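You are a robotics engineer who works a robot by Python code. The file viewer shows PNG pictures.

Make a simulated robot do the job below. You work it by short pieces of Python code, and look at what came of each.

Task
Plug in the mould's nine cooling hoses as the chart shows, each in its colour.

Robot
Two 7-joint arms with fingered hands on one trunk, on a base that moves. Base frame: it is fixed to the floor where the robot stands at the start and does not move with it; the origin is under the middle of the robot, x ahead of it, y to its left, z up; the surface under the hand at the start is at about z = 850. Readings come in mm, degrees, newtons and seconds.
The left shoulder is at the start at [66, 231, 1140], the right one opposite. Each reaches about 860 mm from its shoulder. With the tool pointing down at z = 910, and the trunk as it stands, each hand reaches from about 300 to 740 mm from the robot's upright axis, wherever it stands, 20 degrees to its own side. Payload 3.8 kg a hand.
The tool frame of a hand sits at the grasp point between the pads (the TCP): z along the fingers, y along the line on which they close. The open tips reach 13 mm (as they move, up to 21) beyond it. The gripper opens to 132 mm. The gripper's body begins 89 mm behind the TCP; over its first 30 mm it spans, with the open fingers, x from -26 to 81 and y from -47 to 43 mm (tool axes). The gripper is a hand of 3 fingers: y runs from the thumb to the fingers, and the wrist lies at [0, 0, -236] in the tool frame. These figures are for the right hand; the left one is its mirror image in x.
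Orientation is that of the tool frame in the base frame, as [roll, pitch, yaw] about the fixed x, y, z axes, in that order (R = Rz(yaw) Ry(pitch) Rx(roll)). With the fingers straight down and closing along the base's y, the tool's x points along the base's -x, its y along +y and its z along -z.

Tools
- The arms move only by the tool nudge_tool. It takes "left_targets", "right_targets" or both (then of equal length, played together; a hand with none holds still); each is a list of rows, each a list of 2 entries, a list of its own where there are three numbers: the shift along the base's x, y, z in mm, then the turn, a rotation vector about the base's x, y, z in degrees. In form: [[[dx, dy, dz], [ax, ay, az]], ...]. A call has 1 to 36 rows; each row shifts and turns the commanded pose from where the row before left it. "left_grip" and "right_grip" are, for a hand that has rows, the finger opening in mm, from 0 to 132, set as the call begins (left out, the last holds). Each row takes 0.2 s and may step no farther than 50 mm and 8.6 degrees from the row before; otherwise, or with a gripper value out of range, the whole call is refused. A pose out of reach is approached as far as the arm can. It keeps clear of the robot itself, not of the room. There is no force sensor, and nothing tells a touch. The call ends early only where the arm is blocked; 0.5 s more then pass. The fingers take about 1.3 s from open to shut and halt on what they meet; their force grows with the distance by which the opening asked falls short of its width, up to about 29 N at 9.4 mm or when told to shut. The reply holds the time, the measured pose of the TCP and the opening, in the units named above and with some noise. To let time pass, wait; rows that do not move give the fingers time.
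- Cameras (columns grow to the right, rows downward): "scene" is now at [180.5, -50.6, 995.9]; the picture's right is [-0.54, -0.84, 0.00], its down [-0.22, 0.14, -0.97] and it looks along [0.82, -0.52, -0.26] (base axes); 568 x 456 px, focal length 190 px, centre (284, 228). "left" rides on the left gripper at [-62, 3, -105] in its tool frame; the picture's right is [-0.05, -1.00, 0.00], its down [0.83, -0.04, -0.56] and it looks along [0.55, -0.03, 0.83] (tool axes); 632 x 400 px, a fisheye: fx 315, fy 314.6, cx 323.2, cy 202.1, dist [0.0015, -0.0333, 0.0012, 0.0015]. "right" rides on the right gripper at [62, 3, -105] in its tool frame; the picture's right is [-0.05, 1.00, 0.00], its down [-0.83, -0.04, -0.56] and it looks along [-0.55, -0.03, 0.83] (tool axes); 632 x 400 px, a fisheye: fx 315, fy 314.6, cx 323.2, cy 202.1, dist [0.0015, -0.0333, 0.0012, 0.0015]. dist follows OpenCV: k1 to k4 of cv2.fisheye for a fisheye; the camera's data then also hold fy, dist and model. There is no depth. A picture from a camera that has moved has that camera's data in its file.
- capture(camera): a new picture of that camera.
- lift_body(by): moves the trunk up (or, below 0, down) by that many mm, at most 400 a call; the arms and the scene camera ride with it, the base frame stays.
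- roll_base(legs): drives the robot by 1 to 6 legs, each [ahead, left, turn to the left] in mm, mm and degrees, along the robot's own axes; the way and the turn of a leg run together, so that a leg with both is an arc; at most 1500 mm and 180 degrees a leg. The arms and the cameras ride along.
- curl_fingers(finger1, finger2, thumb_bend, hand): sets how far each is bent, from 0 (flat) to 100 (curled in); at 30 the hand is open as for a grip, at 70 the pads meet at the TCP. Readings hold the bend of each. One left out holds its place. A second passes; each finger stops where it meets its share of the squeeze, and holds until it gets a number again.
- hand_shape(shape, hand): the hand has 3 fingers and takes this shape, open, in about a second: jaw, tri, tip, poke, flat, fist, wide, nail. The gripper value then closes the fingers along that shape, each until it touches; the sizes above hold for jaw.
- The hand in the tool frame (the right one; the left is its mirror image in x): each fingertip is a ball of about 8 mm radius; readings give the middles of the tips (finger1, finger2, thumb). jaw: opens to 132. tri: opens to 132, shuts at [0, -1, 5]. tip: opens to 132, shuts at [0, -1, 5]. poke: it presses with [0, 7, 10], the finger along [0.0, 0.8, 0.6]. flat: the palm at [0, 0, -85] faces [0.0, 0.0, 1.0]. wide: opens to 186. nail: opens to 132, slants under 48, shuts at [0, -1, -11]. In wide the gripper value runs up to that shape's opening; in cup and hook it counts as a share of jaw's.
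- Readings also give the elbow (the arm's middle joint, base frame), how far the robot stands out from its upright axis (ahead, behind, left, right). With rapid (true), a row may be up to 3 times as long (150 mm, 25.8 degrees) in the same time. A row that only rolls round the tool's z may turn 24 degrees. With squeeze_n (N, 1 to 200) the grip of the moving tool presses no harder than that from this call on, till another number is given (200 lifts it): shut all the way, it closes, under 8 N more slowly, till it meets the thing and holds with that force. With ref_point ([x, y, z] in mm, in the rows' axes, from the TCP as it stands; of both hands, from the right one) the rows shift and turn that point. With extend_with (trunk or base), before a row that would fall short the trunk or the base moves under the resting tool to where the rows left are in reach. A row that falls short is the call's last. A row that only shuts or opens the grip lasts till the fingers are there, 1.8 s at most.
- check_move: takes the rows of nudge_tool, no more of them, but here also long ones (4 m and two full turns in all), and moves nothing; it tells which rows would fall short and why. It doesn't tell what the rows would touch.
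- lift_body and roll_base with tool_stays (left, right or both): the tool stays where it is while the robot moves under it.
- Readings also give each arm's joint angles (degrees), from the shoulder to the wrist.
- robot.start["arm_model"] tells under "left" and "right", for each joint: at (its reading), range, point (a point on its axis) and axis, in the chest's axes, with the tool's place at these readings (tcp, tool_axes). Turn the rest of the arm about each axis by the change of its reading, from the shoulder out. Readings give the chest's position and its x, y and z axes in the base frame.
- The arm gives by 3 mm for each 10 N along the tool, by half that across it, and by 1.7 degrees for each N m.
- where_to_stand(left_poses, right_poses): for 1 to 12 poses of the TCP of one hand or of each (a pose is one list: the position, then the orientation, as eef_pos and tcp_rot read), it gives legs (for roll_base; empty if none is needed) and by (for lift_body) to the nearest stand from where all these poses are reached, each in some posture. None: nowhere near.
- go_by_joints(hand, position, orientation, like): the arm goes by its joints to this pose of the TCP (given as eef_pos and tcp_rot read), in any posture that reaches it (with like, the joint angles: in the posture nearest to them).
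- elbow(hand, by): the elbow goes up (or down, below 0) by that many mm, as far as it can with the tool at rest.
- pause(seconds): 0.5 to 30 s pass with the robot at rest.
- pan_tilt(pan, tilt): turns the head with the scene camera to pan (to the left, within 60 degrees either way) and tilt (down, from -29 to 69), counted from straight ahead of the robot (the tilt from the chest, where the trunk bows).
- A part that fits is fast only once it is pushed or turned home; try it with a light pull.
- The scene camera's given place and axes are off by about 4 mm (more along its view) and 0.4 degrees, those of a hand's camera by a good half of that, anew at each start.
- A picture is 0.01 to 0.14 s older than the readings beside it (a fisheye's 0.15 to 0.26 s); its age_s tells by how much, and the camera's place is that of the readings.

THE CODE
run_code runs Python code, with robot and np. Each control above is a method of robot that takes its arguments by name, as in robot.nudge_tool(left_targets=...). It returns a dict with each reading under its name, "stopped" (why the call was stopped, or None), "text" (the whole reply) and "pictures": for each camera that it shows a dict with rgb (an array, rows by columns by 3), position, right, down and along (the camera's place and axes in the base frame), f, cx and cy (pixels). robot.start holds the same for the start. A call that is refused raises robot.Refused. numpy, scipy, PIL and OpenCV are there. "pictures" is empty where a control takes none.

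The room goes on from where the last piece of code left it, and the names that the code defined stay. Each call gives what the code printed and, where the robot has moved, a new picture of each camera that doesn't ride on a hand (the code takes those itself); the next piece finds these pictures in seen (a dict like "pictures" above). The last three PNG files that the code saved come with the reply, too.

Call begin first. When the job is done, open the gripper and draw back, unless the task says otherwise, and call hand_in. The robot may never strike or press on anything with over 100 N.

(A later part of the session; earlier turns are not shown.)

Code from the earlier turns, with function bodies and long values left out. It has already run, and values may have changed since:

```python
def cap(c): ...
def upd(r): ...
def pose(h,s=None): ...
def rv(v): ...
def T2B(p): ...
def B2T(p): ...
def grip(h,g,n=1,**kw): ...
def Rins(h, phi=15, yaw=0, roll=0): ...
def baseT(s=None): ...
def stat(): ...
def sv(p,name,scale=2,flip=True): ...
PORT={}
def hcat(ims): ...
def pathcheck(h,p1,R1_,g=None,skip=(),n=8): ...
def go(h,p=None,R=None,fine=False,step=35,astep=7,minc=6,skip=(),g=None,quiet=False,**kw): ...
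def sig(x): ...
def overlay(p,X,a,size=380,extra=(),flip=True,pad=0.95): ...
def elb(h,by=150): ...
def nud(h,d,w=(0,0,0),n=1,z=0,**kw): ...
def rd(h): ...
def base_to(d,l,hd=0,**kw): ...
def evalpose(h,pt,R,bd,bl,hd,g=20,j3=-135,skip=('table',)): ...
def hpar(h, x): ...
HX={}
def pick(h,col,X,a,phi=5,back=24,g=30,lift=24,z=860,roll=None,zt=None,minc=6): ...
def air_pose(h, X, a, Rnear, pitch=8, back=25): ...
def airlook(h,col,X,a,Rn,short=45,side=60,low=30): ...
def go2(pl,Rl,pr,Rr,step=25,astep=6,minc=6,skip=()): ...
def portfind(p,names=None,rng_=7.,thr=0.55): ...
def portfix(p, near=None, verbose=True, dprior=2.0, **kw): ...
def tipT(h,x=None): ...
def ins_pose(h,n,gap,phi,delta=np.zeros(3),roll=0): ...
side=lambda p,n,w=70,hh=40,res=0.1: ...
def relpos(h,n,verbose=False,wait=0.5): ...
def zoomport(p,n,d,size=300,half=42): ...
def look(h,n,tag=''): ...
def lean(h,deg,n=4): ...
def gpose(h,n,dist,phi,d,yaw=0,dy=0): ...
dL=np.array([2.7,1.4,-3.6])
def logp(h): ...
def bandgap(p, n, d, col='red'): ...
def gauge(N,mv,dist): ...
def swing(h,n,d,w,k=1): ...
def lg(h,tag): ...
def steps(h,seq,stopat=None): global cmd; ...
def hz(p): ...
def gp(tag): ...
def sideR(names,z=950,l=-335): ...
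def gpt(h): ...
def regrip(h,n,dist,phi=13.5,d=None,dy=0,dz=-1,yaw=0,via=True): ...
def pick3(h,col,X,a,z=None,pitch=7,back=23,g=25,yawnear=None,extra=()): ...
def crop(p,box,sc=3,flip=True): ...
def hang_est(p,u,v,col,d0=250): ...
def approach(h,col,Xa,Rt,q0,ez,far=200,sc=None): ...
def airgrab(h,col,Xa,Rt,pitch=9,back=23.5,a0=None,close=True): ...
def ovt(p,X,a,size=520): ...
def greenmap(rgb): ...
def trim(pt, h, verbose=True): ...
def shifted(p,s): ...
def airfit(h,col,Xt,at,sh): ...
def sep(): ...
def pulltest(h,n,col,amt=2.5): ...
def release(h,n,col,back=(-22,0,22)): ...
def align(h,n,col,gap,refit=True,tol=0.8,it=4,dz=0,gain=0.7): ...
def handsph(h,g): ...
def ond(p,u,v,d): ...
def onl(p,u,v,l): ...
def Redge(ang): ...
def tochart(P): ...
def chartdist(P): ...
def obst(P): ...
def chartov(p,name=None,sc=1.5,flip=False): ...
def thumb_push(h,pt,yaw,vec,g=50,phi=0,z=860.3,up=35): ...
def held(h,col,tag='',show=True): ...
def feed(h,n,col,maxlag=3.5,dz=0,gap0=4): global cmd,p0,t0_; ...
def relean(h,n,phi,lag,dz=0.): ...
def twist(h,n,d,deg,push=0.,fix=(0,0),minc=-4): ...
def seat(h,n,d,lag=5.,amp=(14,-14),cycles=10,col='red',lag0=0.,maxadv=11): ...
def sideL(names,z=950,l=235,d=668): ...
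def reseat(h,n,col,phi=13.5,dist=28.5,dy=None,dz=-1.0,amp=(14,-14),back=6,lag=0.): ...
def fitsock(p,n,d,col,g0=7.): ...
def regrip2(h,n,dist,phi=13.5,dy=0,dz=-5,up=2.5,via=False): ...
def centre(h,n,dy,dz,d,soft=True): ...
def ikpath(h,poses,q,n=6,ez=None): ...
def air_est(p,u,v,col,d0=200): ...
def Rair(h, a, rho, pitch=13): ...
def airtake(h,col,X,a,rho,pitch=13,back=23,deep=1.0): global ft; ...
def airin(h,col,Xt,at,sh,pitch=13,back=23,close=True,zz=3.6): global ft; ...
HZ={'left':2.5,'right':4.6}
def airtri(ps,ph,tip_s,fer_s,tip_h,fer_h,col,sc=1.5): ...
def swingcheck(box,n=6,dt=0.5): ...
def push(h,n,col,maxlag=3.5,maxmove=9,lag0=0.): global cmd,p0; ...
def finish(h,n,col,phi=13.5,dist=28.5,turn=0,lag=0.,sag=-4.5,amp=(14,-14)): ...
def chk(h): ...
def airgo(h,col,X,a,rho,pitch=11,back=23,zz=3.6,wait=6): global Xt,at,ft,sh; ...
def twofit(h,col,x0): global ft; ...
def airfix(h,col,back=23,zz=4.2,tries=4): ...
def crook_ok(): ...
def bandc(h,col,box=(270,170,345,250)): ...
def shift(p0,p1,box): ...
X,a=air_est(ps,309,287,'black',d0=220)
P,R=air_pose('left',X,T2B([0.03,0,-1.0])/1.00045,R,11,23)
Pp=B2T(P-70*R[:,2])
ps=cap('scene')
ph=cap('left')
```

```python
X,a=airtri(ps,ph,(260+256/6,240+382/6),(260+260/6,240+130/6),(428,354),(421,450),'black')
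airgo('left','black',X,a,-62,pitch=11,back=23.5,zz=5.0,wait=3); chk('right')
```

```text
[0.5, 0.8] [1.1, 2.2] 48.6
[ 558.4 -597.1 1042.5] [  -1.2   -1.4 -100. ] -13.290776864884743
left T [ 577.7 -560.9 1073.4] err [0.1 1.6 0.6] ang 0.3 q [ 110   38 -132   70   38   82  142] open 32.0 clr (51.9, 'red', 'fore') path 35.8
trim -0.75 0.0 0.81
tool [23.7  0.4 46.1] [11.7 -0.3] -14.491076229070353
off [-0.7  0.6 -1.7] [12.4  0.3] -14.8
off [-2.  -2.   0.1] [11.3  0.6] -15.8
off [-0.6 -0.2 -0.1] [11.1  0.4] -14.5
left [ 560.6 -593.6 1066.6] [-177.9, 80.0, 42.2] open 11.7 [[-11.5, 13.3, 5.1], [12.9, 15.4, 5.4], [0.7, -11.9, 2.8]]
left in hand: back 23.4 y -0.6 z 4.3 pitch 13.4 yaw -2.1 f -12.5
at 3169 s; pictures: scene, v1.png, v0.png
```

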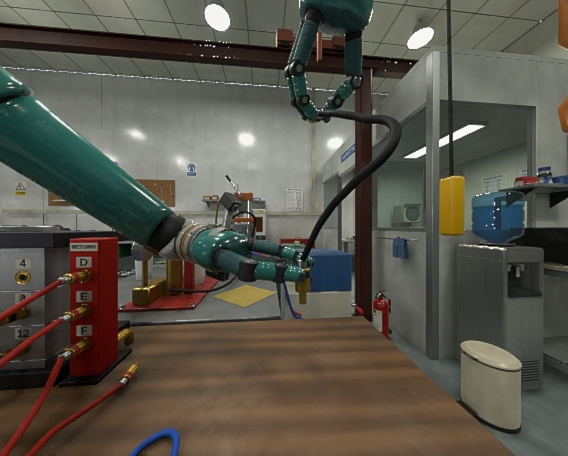

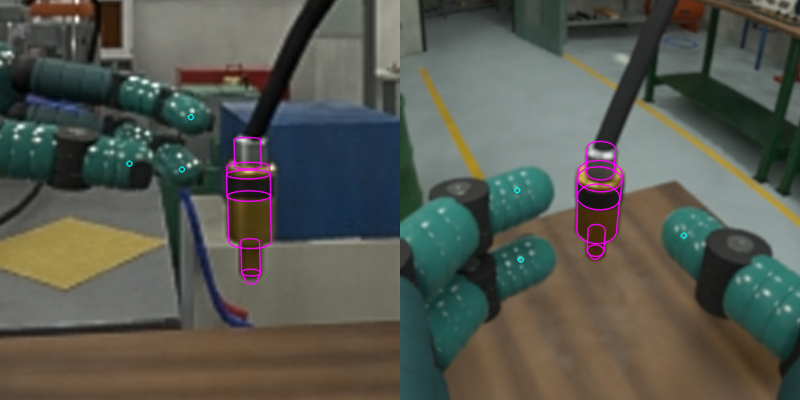

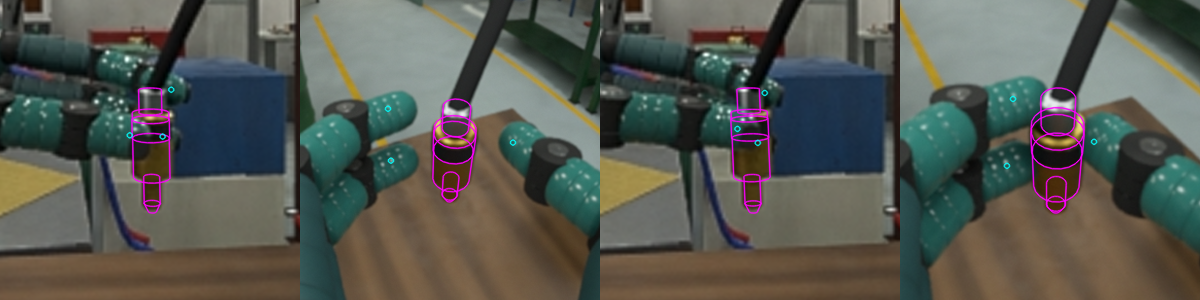

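```python
HZ['left']=4.5
go2(np.array([590,-500,1130.]),Rins('left',-25,-5,-25),np.array([610,-660,1270.]),Rins('right',22,8),step=12,astep=4)
elb('left',120); chk('left'); chk('right')
go2(np.array([600,-440,1270.]),Rins('left',22,-10),np.array([600,-660,1270.]),Rins('right',22,10),step=14,astep=4)
ims=[]; held('left','black'); held('right','black'); hcat(ims).save('v0.png')
x=twofit('right','black',HX['right'])
```

```text
left T [ 590.5 -498.5 1130.6] q [ 127   38 -124   62   -8   90  108] open 11.5 clr (122.5, 'other dj', 'mj')
right T [ 611.2 -659.2 1270.5] q [ 150   58 -113   92  -56   73  135] open 14.7 clr (122.5, 'other mj', 'dj')
left elbow [ 427.1 -305.6 1389.1] q [ 132   33 -138   62    4   90  100] None
left T [ 596.9 -441.7 1271.4] q [ 160   54 -127   95  -45   66  129] open 11.5 clr (114.3, 'other mj', 'mj')
right T [ 599.9 -661.1 1271.4] q [ 150   59 -112   94  -55   74  134] open 14.7 clr (114.3, 'other mj', 'mj')
left in hand: back 20.8 y -1.0 z 5.0 pitch 10.3 yaw -2.2 f -13.2
  open 11.5 [[-11.5, 13.3, 5.1], [12.2, 15.9, 5.2], [0.7, -11.9, 2.8]]
right in hand: back 21.7 y 3.5 z 5.0 pitch 8.0 yaw -5.2 f -12.2
  open 14.7 [[11.8, 13.3, 5.1], [-11.7, 14.2, 5.4], [0.2, -12.7, 1.5]]
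right in hand: back 22.0 y 3.6 z 5.1 pitch 7.1 yaw -5.5 f -8.6
at 3183 s; pictures: scene, v0.png
```

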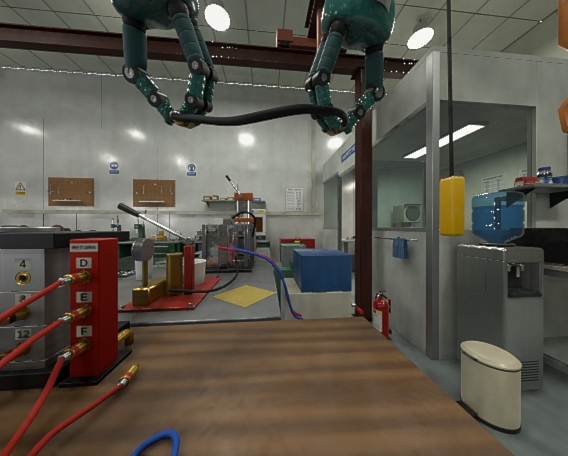

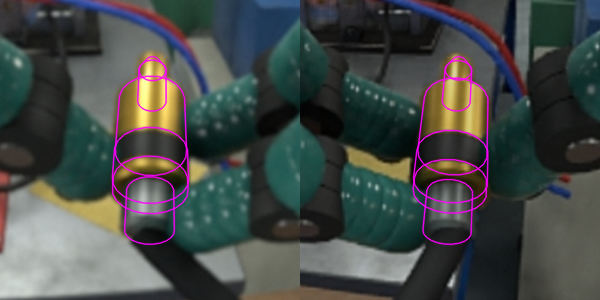

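```python
go2(np.array([600,-450,1270.]),Rins('left',22,-10),np.array([600,-640,1270.]),Rins('right',22,10),step=14,astep=4)
base_to(136,-85,0); chk('left'); chk('right'); stat()
go2(np.array([632,0,1180.]),Rins('left',17,-6),np.array([632,-185,1180.]),Rins('right',17,8),step=14,astep=4)
elb('left',100); elb('right',100)
go2(np.array([632,-15,1070.]),Rins('left',14,0),np.array([625,-190,1130.]),Rins('right',14,8),step=12,astep=4)
elb('left',100); elb('right',100)
ims=[]; held('left','black'); held('right','black'); hcat(ims).save('v0.png'); chartov(cap('scene'),sc=1).save('c.png'); sv(cap('left'),'l.png',1.5)
```

```text
left T [ 602.7 -450.2 1268.5] q [ 158   53 -124   93  -46   68  131] open 11.5 clr (85.0, 'other mj', 'mj')
right T [ 599.6 -640.  1267.8] q [ 150   56 -111   92  -54   74  135] open 14.7 clr (85.0, 'other mj', 'mj')
base [132.9 -86.1  -0.8] None
t 3189.4 base [132.9 -86.1  -0.8] chest [ 115.3  -86.6 1184. ]
  left [ 602.2    6.8 1268.5] q [157.9, 53.4, -124.1, 92.9, -46.3, 67.7, 131.3] elbow [ 303.1  229.5 1489.6] open 11.5 clear 299
  right [ 599.9 -182.9 1268.6] q [149.7, 56.0, -111.1, 92.5, -54.2, 73.6, 135.2] elbow [ 322.  -423.4 1467.4] open 14.6 clear 330
left T [ 630.6   -0.5 1185.8] q [ 145   50 -119   92  -53   65  138] open 11.5 clr (77.6, 'other mj', 'mj')
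right T [ 631.8 -185.1 1182.8] q [ 140   52 -114   92  -57   68  137] open 14.6 clr (77.2, 'top', 'tip')
left elbow [ 320.6  169.3 1491.2] q [ 156   41 -140   92  -33   55  126] None
right elbow [ 309.2 -328.2 1499.6] q [ 159   37 -146   91  -24   52  115] None
left T [ 631.4  -13.5 1070.3] q [ 146   40 -133   98  -49   48  146] open 11.4 clr (43.3, 'top', 'dj')
right T [ 623.9 -190.7 1129.8] q [ 153   45 -136   97  -41   53  128] open 14.5 clr (52.4, 'top', 'tip')
left elbow [ 371.7  138.  1456.4] q [ 149   34 -141   97  -37   43  138] None
right elbow [ 333.2 -340.2 1476.3] q [ 153   38 -144   95  -29   48  120] None
left in hand: back 23.4 y -1.7 z 5.0 pitch 5.2 yaw -2.2 f -11.5
  open 11.4 [[-11.5, 13.3, 5.1], [12.5, 14.6, 5.2], [0.3, -11.5, 2.7]]
right in hand: back 22.4 y 3.0 z 5.2 pitch 5.1 yaw -5.0 f -14.5
  open 14.5 [[11.8, 13.3, 5.1], [-11.8, 13.7, 4.3], [0.2, -12.7, 1.5]]
at 3201 s; pictures: scene, v0.png, c.png, l.png
```

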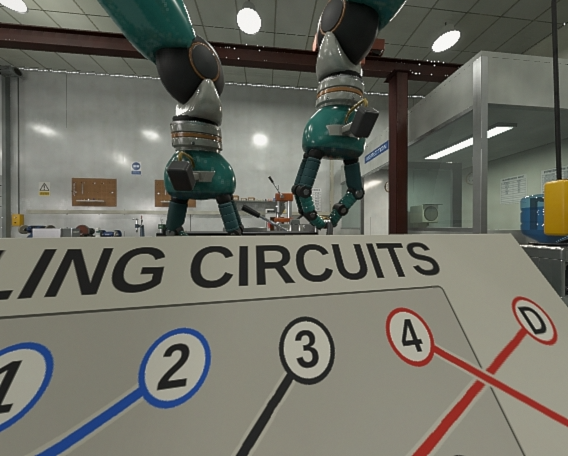

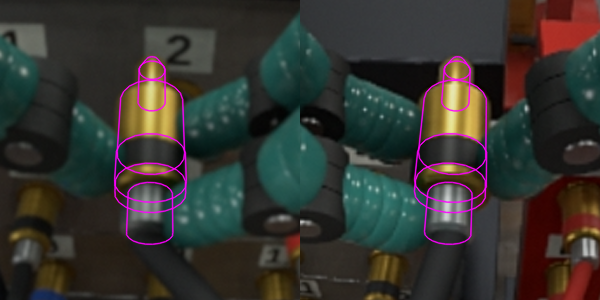

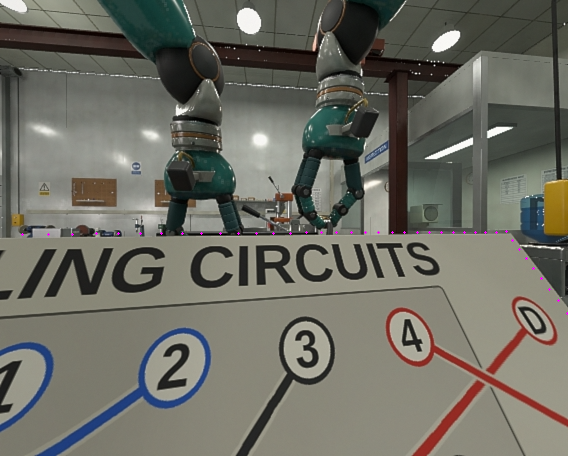

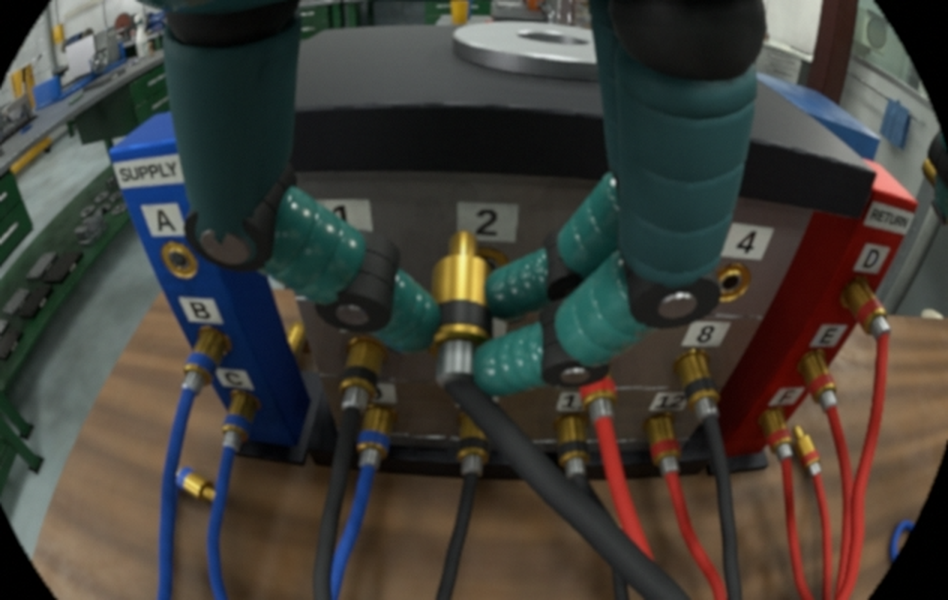

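```python
h='left'; n='6'
P,R=ins_pose(h,n,22,11.5,dL); print(P)
go2(P+[-6,0,20],R,np.array([622,-175,1120.]),Rins('right',14,8),step=10); elb(h,80); go(h,P,R,step=8,fine=True)
ims=[]; held(h,'black'); upd(robot.pause(seconds=4)); held(h,'black'); held('right','black'); hcat(ims).save('v0.png'); sv(cap(h),'l.png',1.5)
```

```text
[643.5 -21.3 973.1]
left T [637.9 -18.5 993.8] q [ 136   32 -137   94  -46   40  142] open 11.1 clr (36.0, 'top', 'box')
right T [ 621.2 -172.1 1122.4] q [ 146   43 -131   95  -44   53  132] open 14.5 clr (53.7, 'top', 'tip')
left elbow [ 406.5  125.7 1411.2] q [ 138   30 -140   94  -40   38  138] None
left T [644.4 -22.  972.8] err [ 1.  -0.7 -0.3] ang 0.2 q [ 134   29 -139   92  -45   37  141] open 11.1 clr (20.0, 'plug7', 'dj') path 21.1
left in hand: back 20.2 y -1.4 z 5.3 pitch 4.4 yaw -1.2 f -8.2
  open 11.1 [[-11.5, 13.3, 5.1], [12.5, 14.6, 5.2], [0.3, -11.5, 2.7]]
left in hand: back 20.1 y -1.5 z 5.2 pitch 4.5 yaw -1.2 f -8.0
  open 11.1 [[-11.5, 13.3, 5.1], [12.5, 14.6, 5.2], [0.3, -11.5, 2.7]]
right in hand: back 23.3 y 1.6 z 5.0 pitch 1.9 yaw -5.2 f -14.1
  open 14.4 [[11.8, 13.3, 5.1], [-11.8, 13.7, 4.3], [0.2, -12.7, 1.5]]
at 3214 s; pictures: scene, v0.png, l.png
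```

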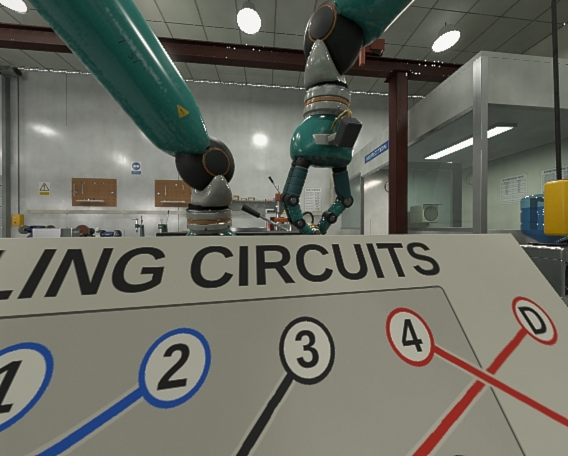

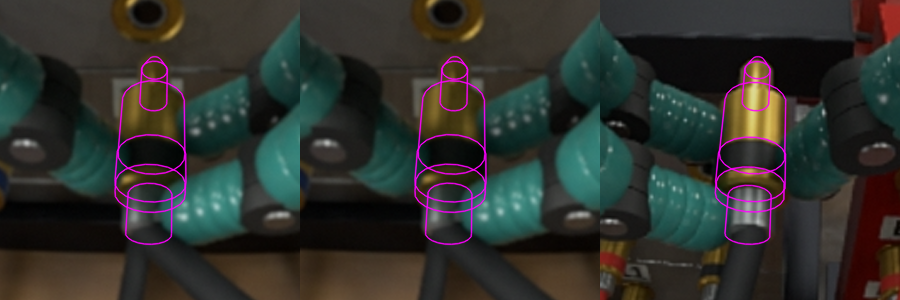

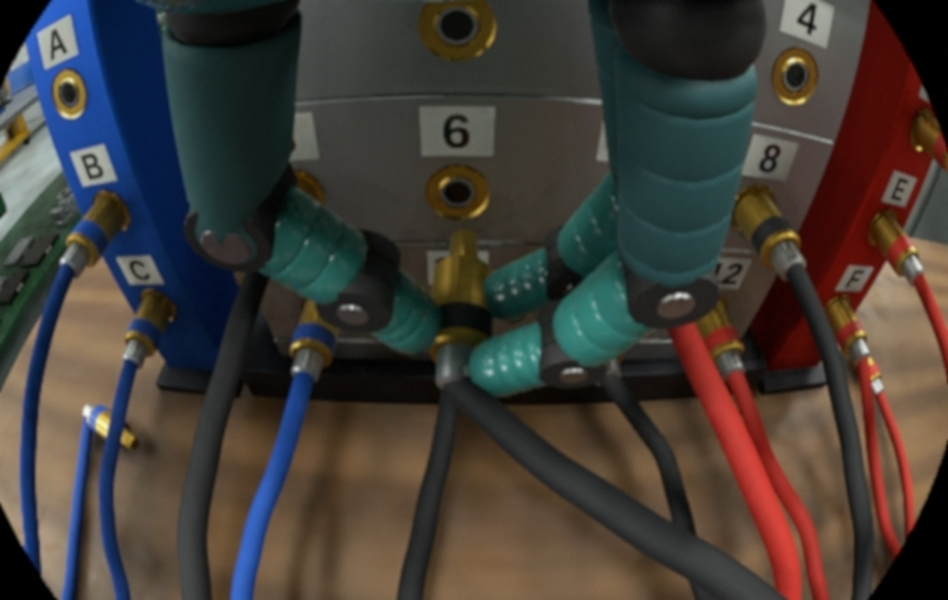

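```python
HX['left']=np.array([23.3,-1.6,5.0,4.8,-1.5])
go('right',np.array([615,-172,1065.]),Rins('right',8,12),step=12)
ims=[]; p,d=align(h,n,'black',17,refit=False,it=2); ims.append(zoomport(p,n,d,300))
lag,g_,d=feed(h,n,'black'); hcat(ims).save('v0.png'); rd(h); chk('right')
```

```text
right T [ 617.3 -173.4 1064.7] err [ 2.3 -1.4 -0.3] ang 0.1 q [ 138   42 -127   94  -47   54  129] open 14.4 clr (55.2, 'plugD', 'dj') path 54.1
 gap 17 err [-4.  -2.1 -0.2] axis [99.3 -1.5 11.7] d [ 2.3  2.3 -3.9] 3
 gap 17 err [ 0.   1.1 -1.2] axis [99.3 -1.5 11.7] d [ 2.6  0.8 -2.9] 3
 gap 17 err [ 1.1 -1.8 -0.2] axis [99.3 -1.5 11.7] d [ 1.4  1.8 -3.4] 3
 gap 4 err [-12.   -1.8  -0.2] axis [99.3 -1.5 11.7] d [ 1.5  1.8 -3.5] 3
 gap 4 err [-2.2  0.5  0.2] axis [99.3 -1.5 11.7] d [ 3.   1.8 -2.2] 4
depth/lag -3.4/-0.7 -2.4/0.2 -0.6/0.5 -0.4/2.2 -0.3/3.4 -0.2/4.6
fed grasp pt - port [-38.    1.8  -4.7] lean 11.2 open 11.1 [[-11.5, 13.3, 5.1], [12.5, 14.6, 5.2], [0.3, -11.5, 2.7]]
bandgap 4.8 [(7.5, 'top', 'box'), (14.9, 'plug5', 'dj')]
left [666.2 -18.9 974.1] [-179.8, -11.2, -23.4] open 11.1 [[-11.5, 13.3, 5.1], [12.5, 14.6, 5.2], [0.3, -11.5, 2.7]]
at 3224 s; pictures: scene, v0.png
```

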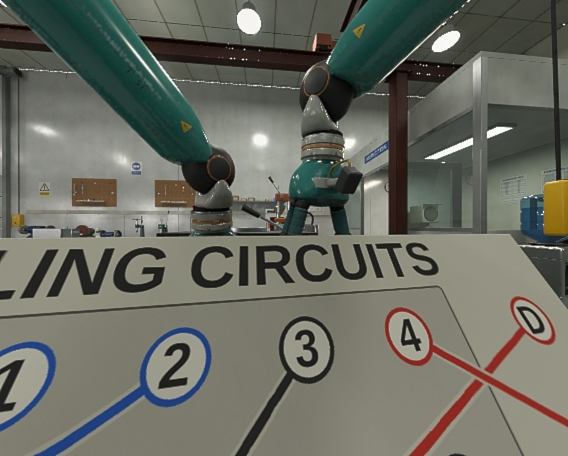

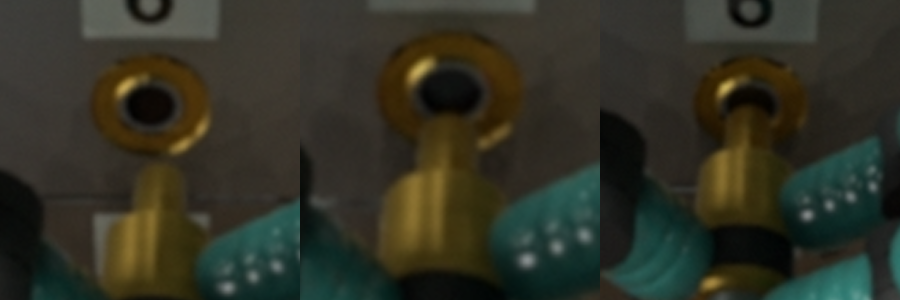

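```python
nud(h,[-lag-1.0,0,0],n=2); nud(h,[0,-0.3,2.6],n=1,z=1)
ims=[]; look(h,n); lag,g_,d=push(h,n,'black',maxmove=4.5,maxlag=3); hcat(ims).save('v0.png'); rd(h)
```

```text
grasp pt - port [-37.9   0.4   0.3] lean 11.6 open 11.1 [[-11.5, 13.3, 5.1], [12.5, 14.6, 5.2], [0.3, -11.5, 2.7]]
moved/lag 0.6/1.2 3.5/0.1 3.7/1.7 4.5/2.7 4.9/3.5
fed grasp pt - port [-33.9   0.1  -3.4] lean 11.3 open 11.2 [[-11.5, 13.3, 5.1], [12.5, 14.6, 5.2], [0.3, -11.5, 2.7]]
bandgap 16.9 [(3.5, 'top', 'box'), (11.5, 'mould', 'tip')]
left [670.3 -20.1 975. ] [-179.6, -11.3, -23.2] open 11.2 [[-11.5, 13.3, 5.1], [12.5, 14.6, 5.2], [0.3, -11.5, 2.7]]
at 3229 s; pictures: scene, v0.png
```

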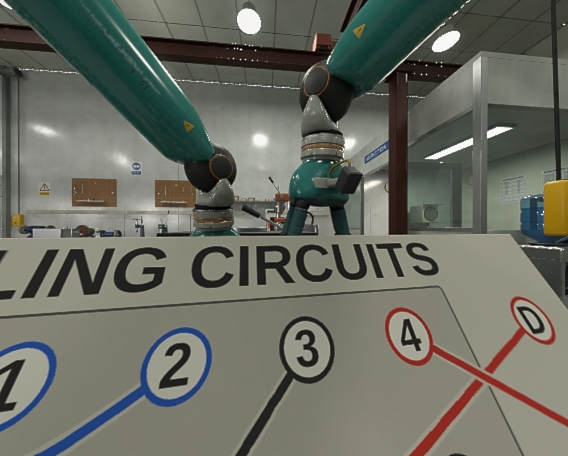

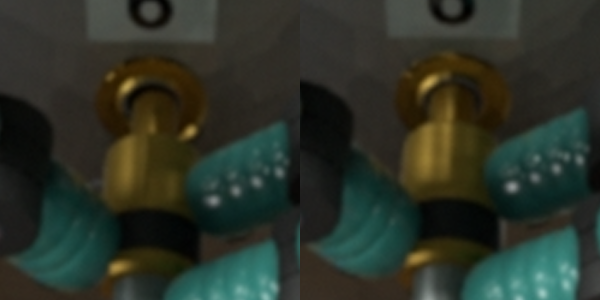

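```python
ims=[]; g_,p,d=relean(h,n,16.8,lag,dz=0) if False else (None,None,None)
nud(h,[-(lag-1.0),0,0],n=2); grip(h,0,n=3,squeeze_n=6); nud(h,[0,0,4.0],n=3,z=1)
lean(h,16.8-11.4,n=4); grip(h,0,n=4,squeeze_n=200); g_,p,d=look(h,n,'leaned'); hcat(ims).save('v0.png'); chk('right')
```

```text
leaned grasp pt - port [-32.7  -1.4   3.4] lean 16.7 open 10.5 [[-11.5, 13.3, 5.1], [12.0, 14.8, 5.0], [-1.0, -11.7, 4.3]]
at 3235 s; pictures: scene, v0.png
```

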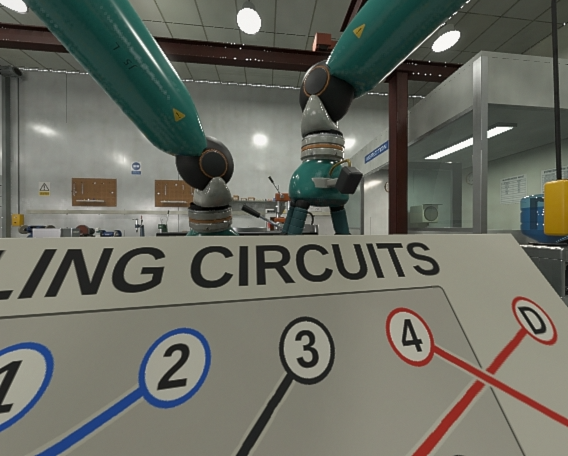

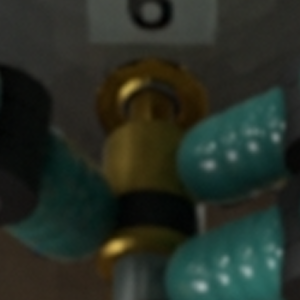

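```python
ims=[]; nud(h,[0.5,0,-2.5],n=1,z=1)
lag,g_,d=push(h,n,'black',maxmove=7,lag0=1.0); hcat(ims).save('v0.png')
```

```text
moved/lag 1.2/1.6 0.9/3.7
fed grasp pt - port [-31.4  -1.4  -1.4] lean 16.4 open 10.8 [[-11.5, 13.3, 5.1], [12.0, 14.8, 5.0], [-1.0, -11.7, 4.3]]
bandgap 16.9 [(11.4, 'mould', 'tip'), (13.4, 'top', 'box')]
at 3237 s; pictures: scene, v0.png
```

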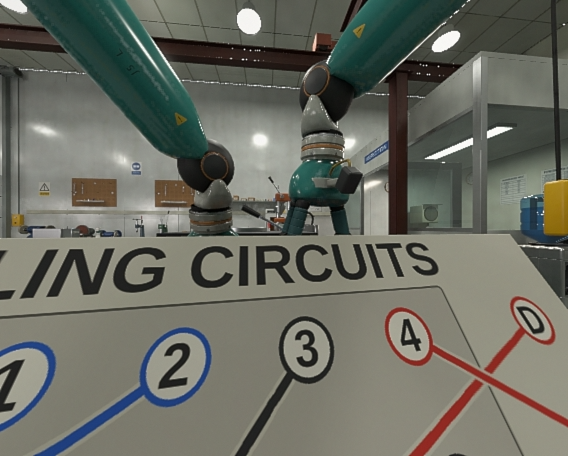

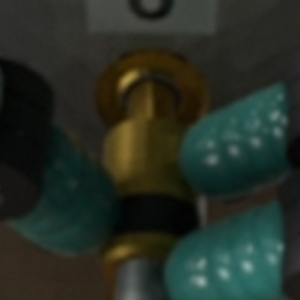

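```python
nud(h,[-(lag-1.2),0,0],n=2); upd(robot.pause(seconds=0.5))
p=cap(h); d,o=portfix(p,n,verbose=False); v=dict(p); v['rgb']=np.clip(255*(v['rgb']/255.)**0.65*1.2,0,255).astype(np.uint8)
ims=[crop(v,(262,120,352,280),3)]
for dep,tl in [(5,7),(5,3),(5,0),(5,11)]:
    a_=T2B([np.cos(np.radians(tl)),0,np.sin(np.radians(tl))]); X_=T2B(PORT[n]+d)+a_*(dep-15); ims.append(overlay(v,X_,a_,400,pad=0.75))
hcat(ims).save('v0.png'); rd(h)
```

```text
left [670.2 -20.2 977.9] [-179.5, -16.4, -23.2] open 10.6 [[-11.5, 13.3, 5.1], [12.0, 14.8, 5.0], [-1.0, -11.7, 4.3]]
at 3238 s; pictures: scene, v0.png
```

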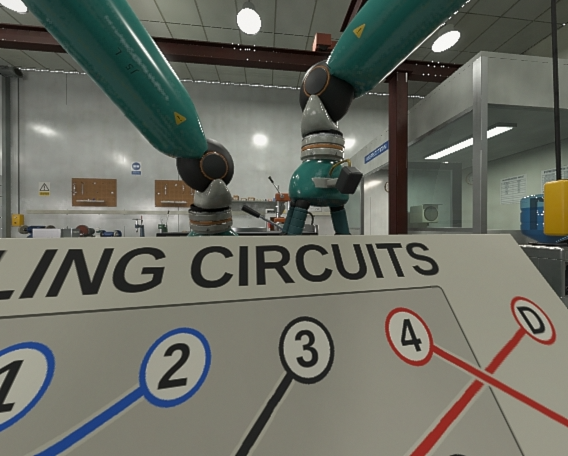

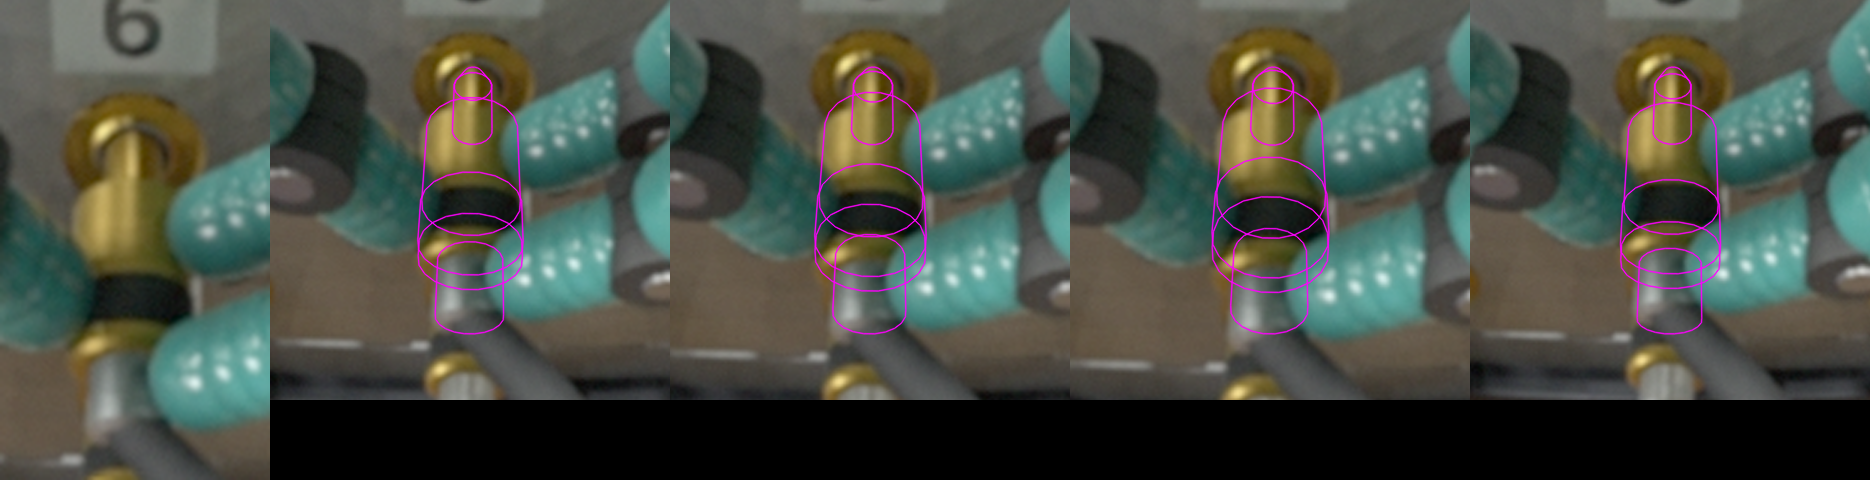

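```python
def rot_about(h,deg,refT,n=None,sh=(0,0,0)):
    P_,R_=pose(h); ref=T2B(refT)-P_; Rw=rv(T2B([0,-deg,0])); P1=P_+ref-Rw@ref+T2B(sh)
    w=pathcheck(h,P1,Rw@R_,skip=('table',),n=3); print('path',w)
    if w[0]<1 and w[2]!='tip': raise RuntimeError(str(w))
    nud(h,list(sh),[0,-deg,0],n=n or max(2,int(abs(deg)/1.5)),z=1,ref_point=list(map(float,ref)))
ims=[]
grip(h,0,n=3,squeeze_n=3); nud(h,[0,0,-3.6],n=3,z=2); g_,p,d=look(h,n,'low')
rot_about(h,9,gpt(h)); g_,p,d=look(h,n,'leaned'); hcat(ims).save('v0.png'); chk('right'); rd('right')
```

```text
low grasp pt - port [-32.   -0.8  -2.7] lean 16.7 open 10.5 [[-11.5, 13.3, 5.1], [12.6, 14.3, 4.9], [0.6, -12.3, 3.7]]
path (11.0, 'mould', 'tip', np.float64(0.33))
leaned grasp pt - port [-32.8  -1.6  -5.4] lean 25.6 open 10.6 [[-11.5, 13.3, 5.1], [12.6, 14.3, 4.9], [0.6, -12.3, 3.7]]
right [ 615.4 -172.7 1064.3] [-180.0, 8.0, 171.4] open 14.4 [[11.8, 13.3, 5.1], [-11.8, 13.7, 4.3], [0.2, -12.7, 1.5]]
at 3242 s; pictures: scene, v0.png
```

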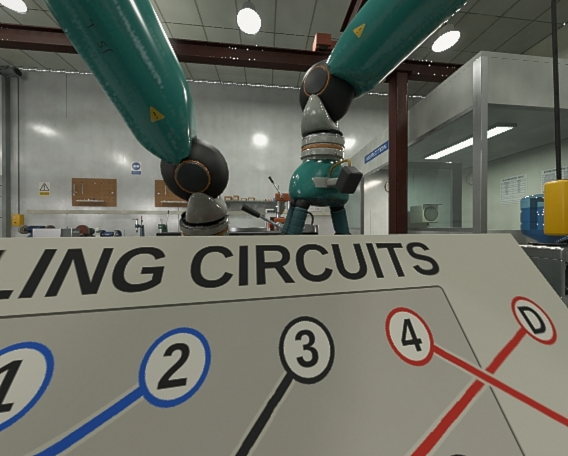

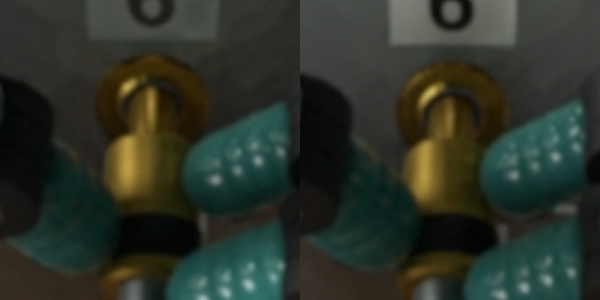

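```python
p=cap(h); d,o=portfix(p,n,verbose=False); v=dict(p); v['rgb']=np.clip(255*(v['rgb']/255.)**0.65*1.2,0,255).astype(np.uint8); print(d)
ims=[crop(v,(262,140,352,300),3)]
for dep,tl in [(5,13),(5,17),(5,21),(3,15)]:
    a_=T2B([np.cos(np.radians(tl)),0,np.sin(np.radians(tl))]); X_=T2B(PORT[n]+d)+a_*(dep-15); ims.append(overlay(v,X_,a_,400,pad=0.75))
hcat(ims).save('v0.png'); rd(h)
```

```text
[ 2.3  2.8 -1.9]
left [669.4 -20.3 972.9] [-179.1, -25.6, -23.5] open 10.6 [[-11.5, 13.3, 5.1], [12.6, 14.3, 4.9], [0.6, -12.3, 3.7]]
at 3242 s; pictures: v0.png
```

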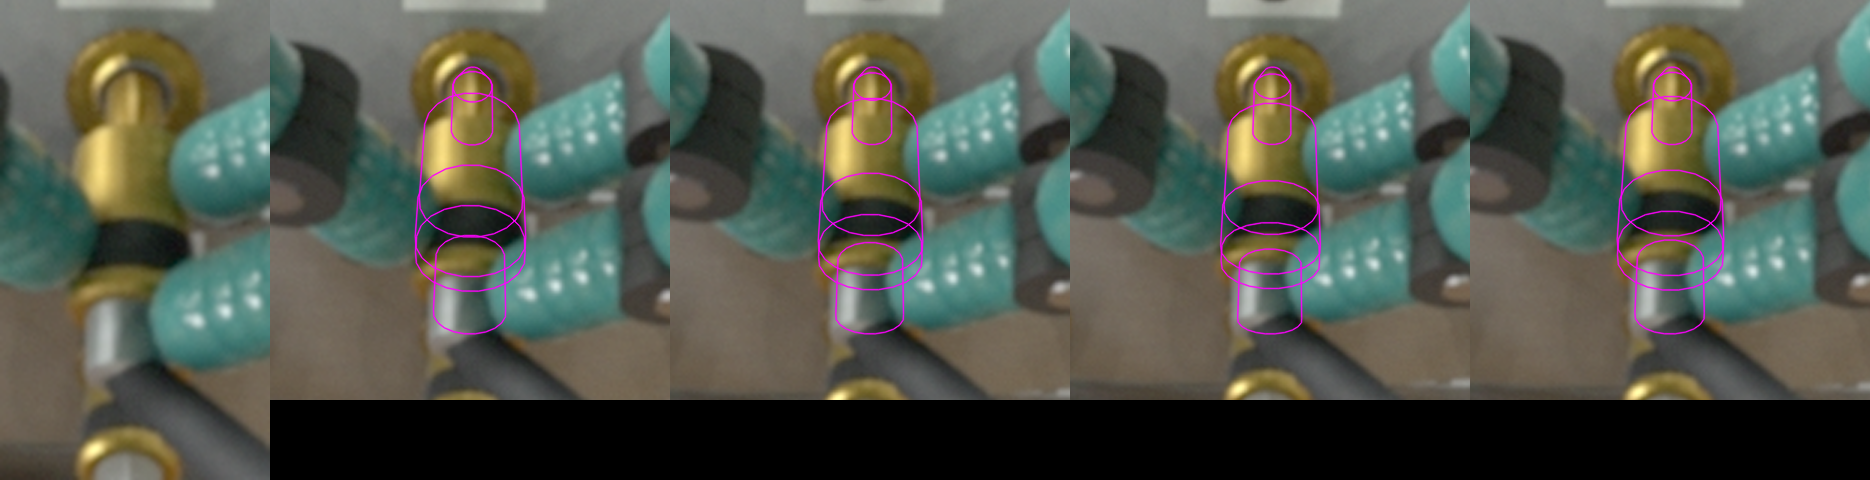

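```python
grip(h,0,n=1,squeeze_n=6); nud(h,[-14,0,-3],n=3); nud(h,[-12,0,25],n=3)
go2(np.array([625,-15,1100.]),Rins('left',15,-5),np.array([612,-180,1200.]),Rins('right',20,10),step=14,astep=4)
go2(np.array([610,-30,1250.]),Rins('left',0,-5,-10),np.array([610,-185,1400.]),Rins('right',30,8),step=14,astep=4)
ims=[]; rd('left'); held('right','black'); hcat(ims).save('v0.png')
a_v=T2B([0,0,-1.]); 
for pt in [(570,-150,1225),(570,-150,1250)]:
    R=Rair('left',a_v,-62,15); print(evalpose('left',np.array(pt,float),R,*baseT()))
```

```text
left T [ 625.    -9.7 1102.4] q [ 145   44 -129   98  -50   52  141] open 0.2 clr (47.9, 'top', 'tip')
right T [ 610.9 -180.5 1201.6] q [ 152   52 -123   97  -50   61  134] open 0.1 clr (83.9, 'other palm', 'mj')
left T [ 608.   -31.8 1247.6] q [ 144   44 -116   69  -30   86  126] open 0.2 clr (104.9, 'other mj', 'wrist')
right T [ 603.8 -187.3 1399.7] q [ 159   52 -111   75  -52   83  129] open 0.1 clr (104.9, 'other wrist', 'mj')
left [ 608.   -31.8 1247.6] [170.0, -0.1, -25.6] open 0.2 [[-12.6, 4.3, 4.7], [12.6, 5.4, 4.6], [-0.2, -3.7, 4.1]]
Traceback (most recent call last):
  File "code330", line 4, in <module>
    ims=[]; rd('left'); held('right','black'); hcat(ims).save('v0.png')
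                        ~~~~^^^^^^^^^^^^^^^^^
  File "code193", line 3, in held
    if S['s'][h+'_opening']<7: raise RuntimeError('plug lost from '+h)
                               ^^^^^^^^^^^^^^^^^^^^^^^^^^^^^^^^^^^^^^^
RuntimeError: plug lost from right
at 3252 s; pictures: scene
```

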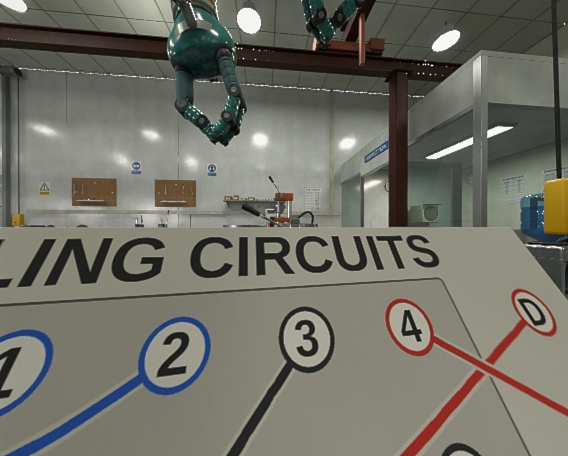

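```python
go2(np.array([610,30,1180.]),Rins('left',-8,0),np.array([610,-190,1180.]),Rins('right',-8,0),step=25,astep=6)
grip('left',110,n=5,squeeze_n=200); grip('right',110,n=5,squeeze_n=200); upd(robot.pause(seconds=0.6))
pl=cap('left'); pr=cap('right'); sv(pl,'l.png',2); sv(pr,'r.png',2)
```

```text
left T [ 609.5   30.8 1182.5] q [ 140   44 -123   71  -33   90  127] open 0.2 clr (87.8, 'top', 'tip')
right T [ 613.7 -189.5 1180.5] q [ 134   42 -113   67  -38   93  130] open 0.1 clr (83.4, 'top', 'tip')
at 3261 s; pictures: scene, l.png, r.png
```

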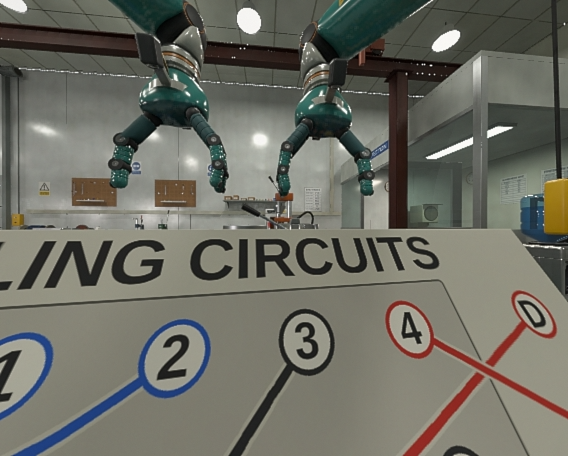

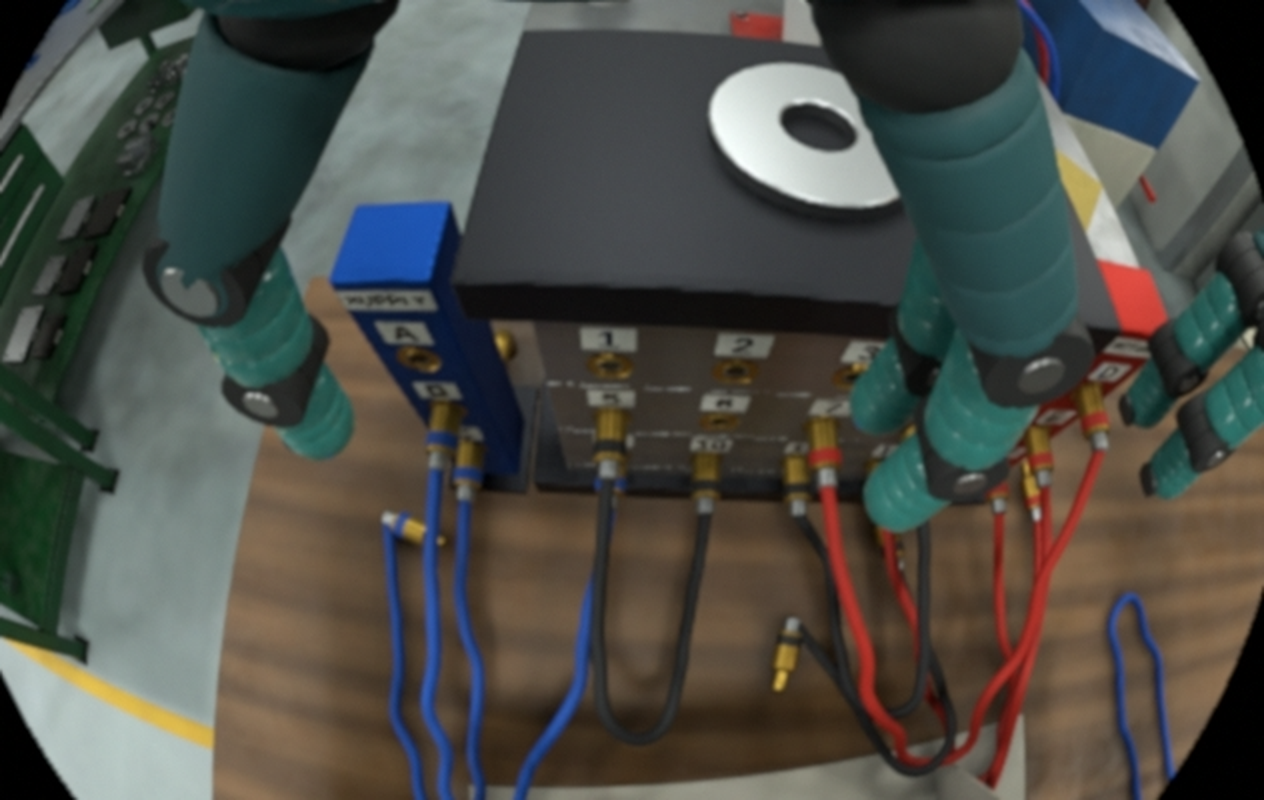

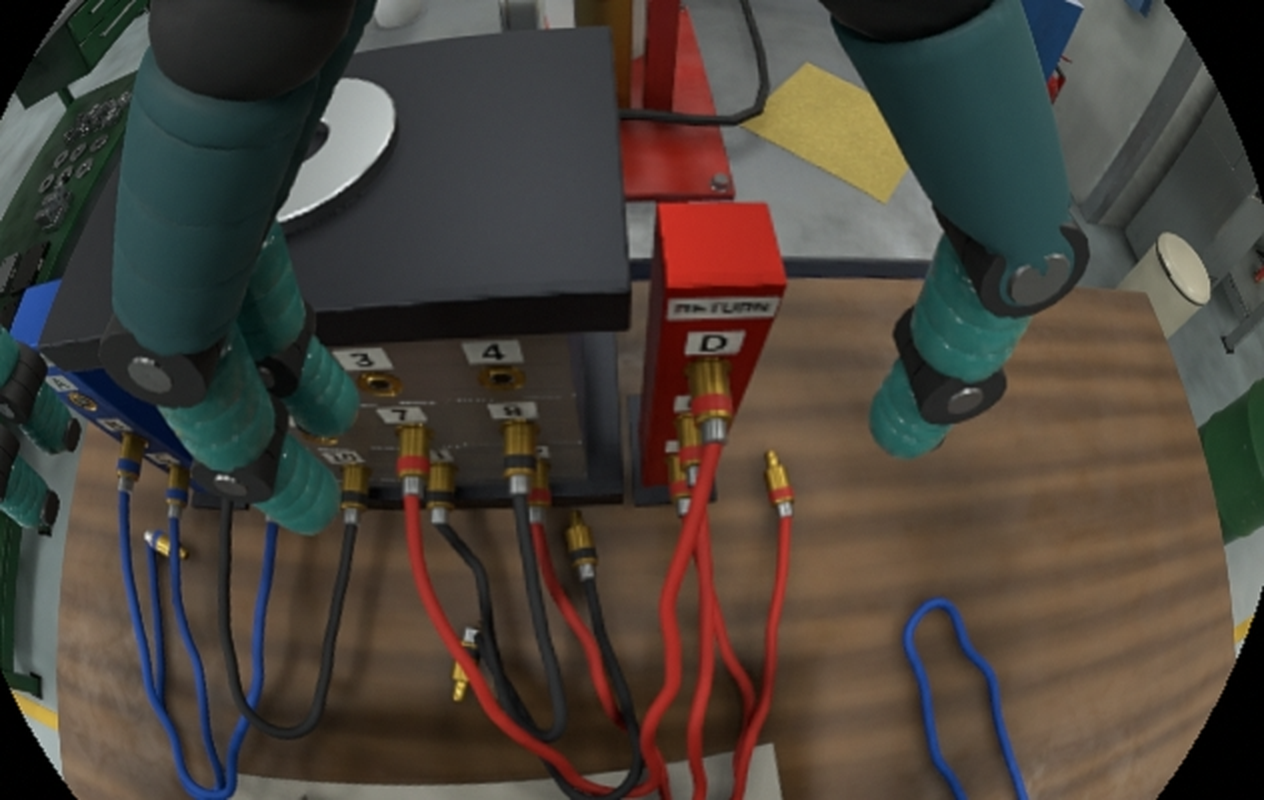

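```python
grip('left',132,n=3); grip('right',132,n=3)
go2(np.array([560,40,1130.]),Rins('left',-12,0,-12),np.array([560,-200,1120.]),Rins('right',-15,0,0),step=15,astep=5)
upd(robot.pause(seconds=0.6)); pl=cap('left'); pr=cap('right'); sv(pl,'l.png',2); sv(pr,'r.png',2)
```

```text
left T [ 561.7   38.4 1127.8] q [ 135   56 -122   89  -30   77  126] open 132.3 clr (69.7, 'other dj', 'tip')
right T [ 561.6 -198.3 1112.6] q [ 131   46 -116   82  -37   86  134] open 132.1 clr (69.7, 'other tip', 'dj')
at 3267 s; pictures: scene, l.png, r.png
```

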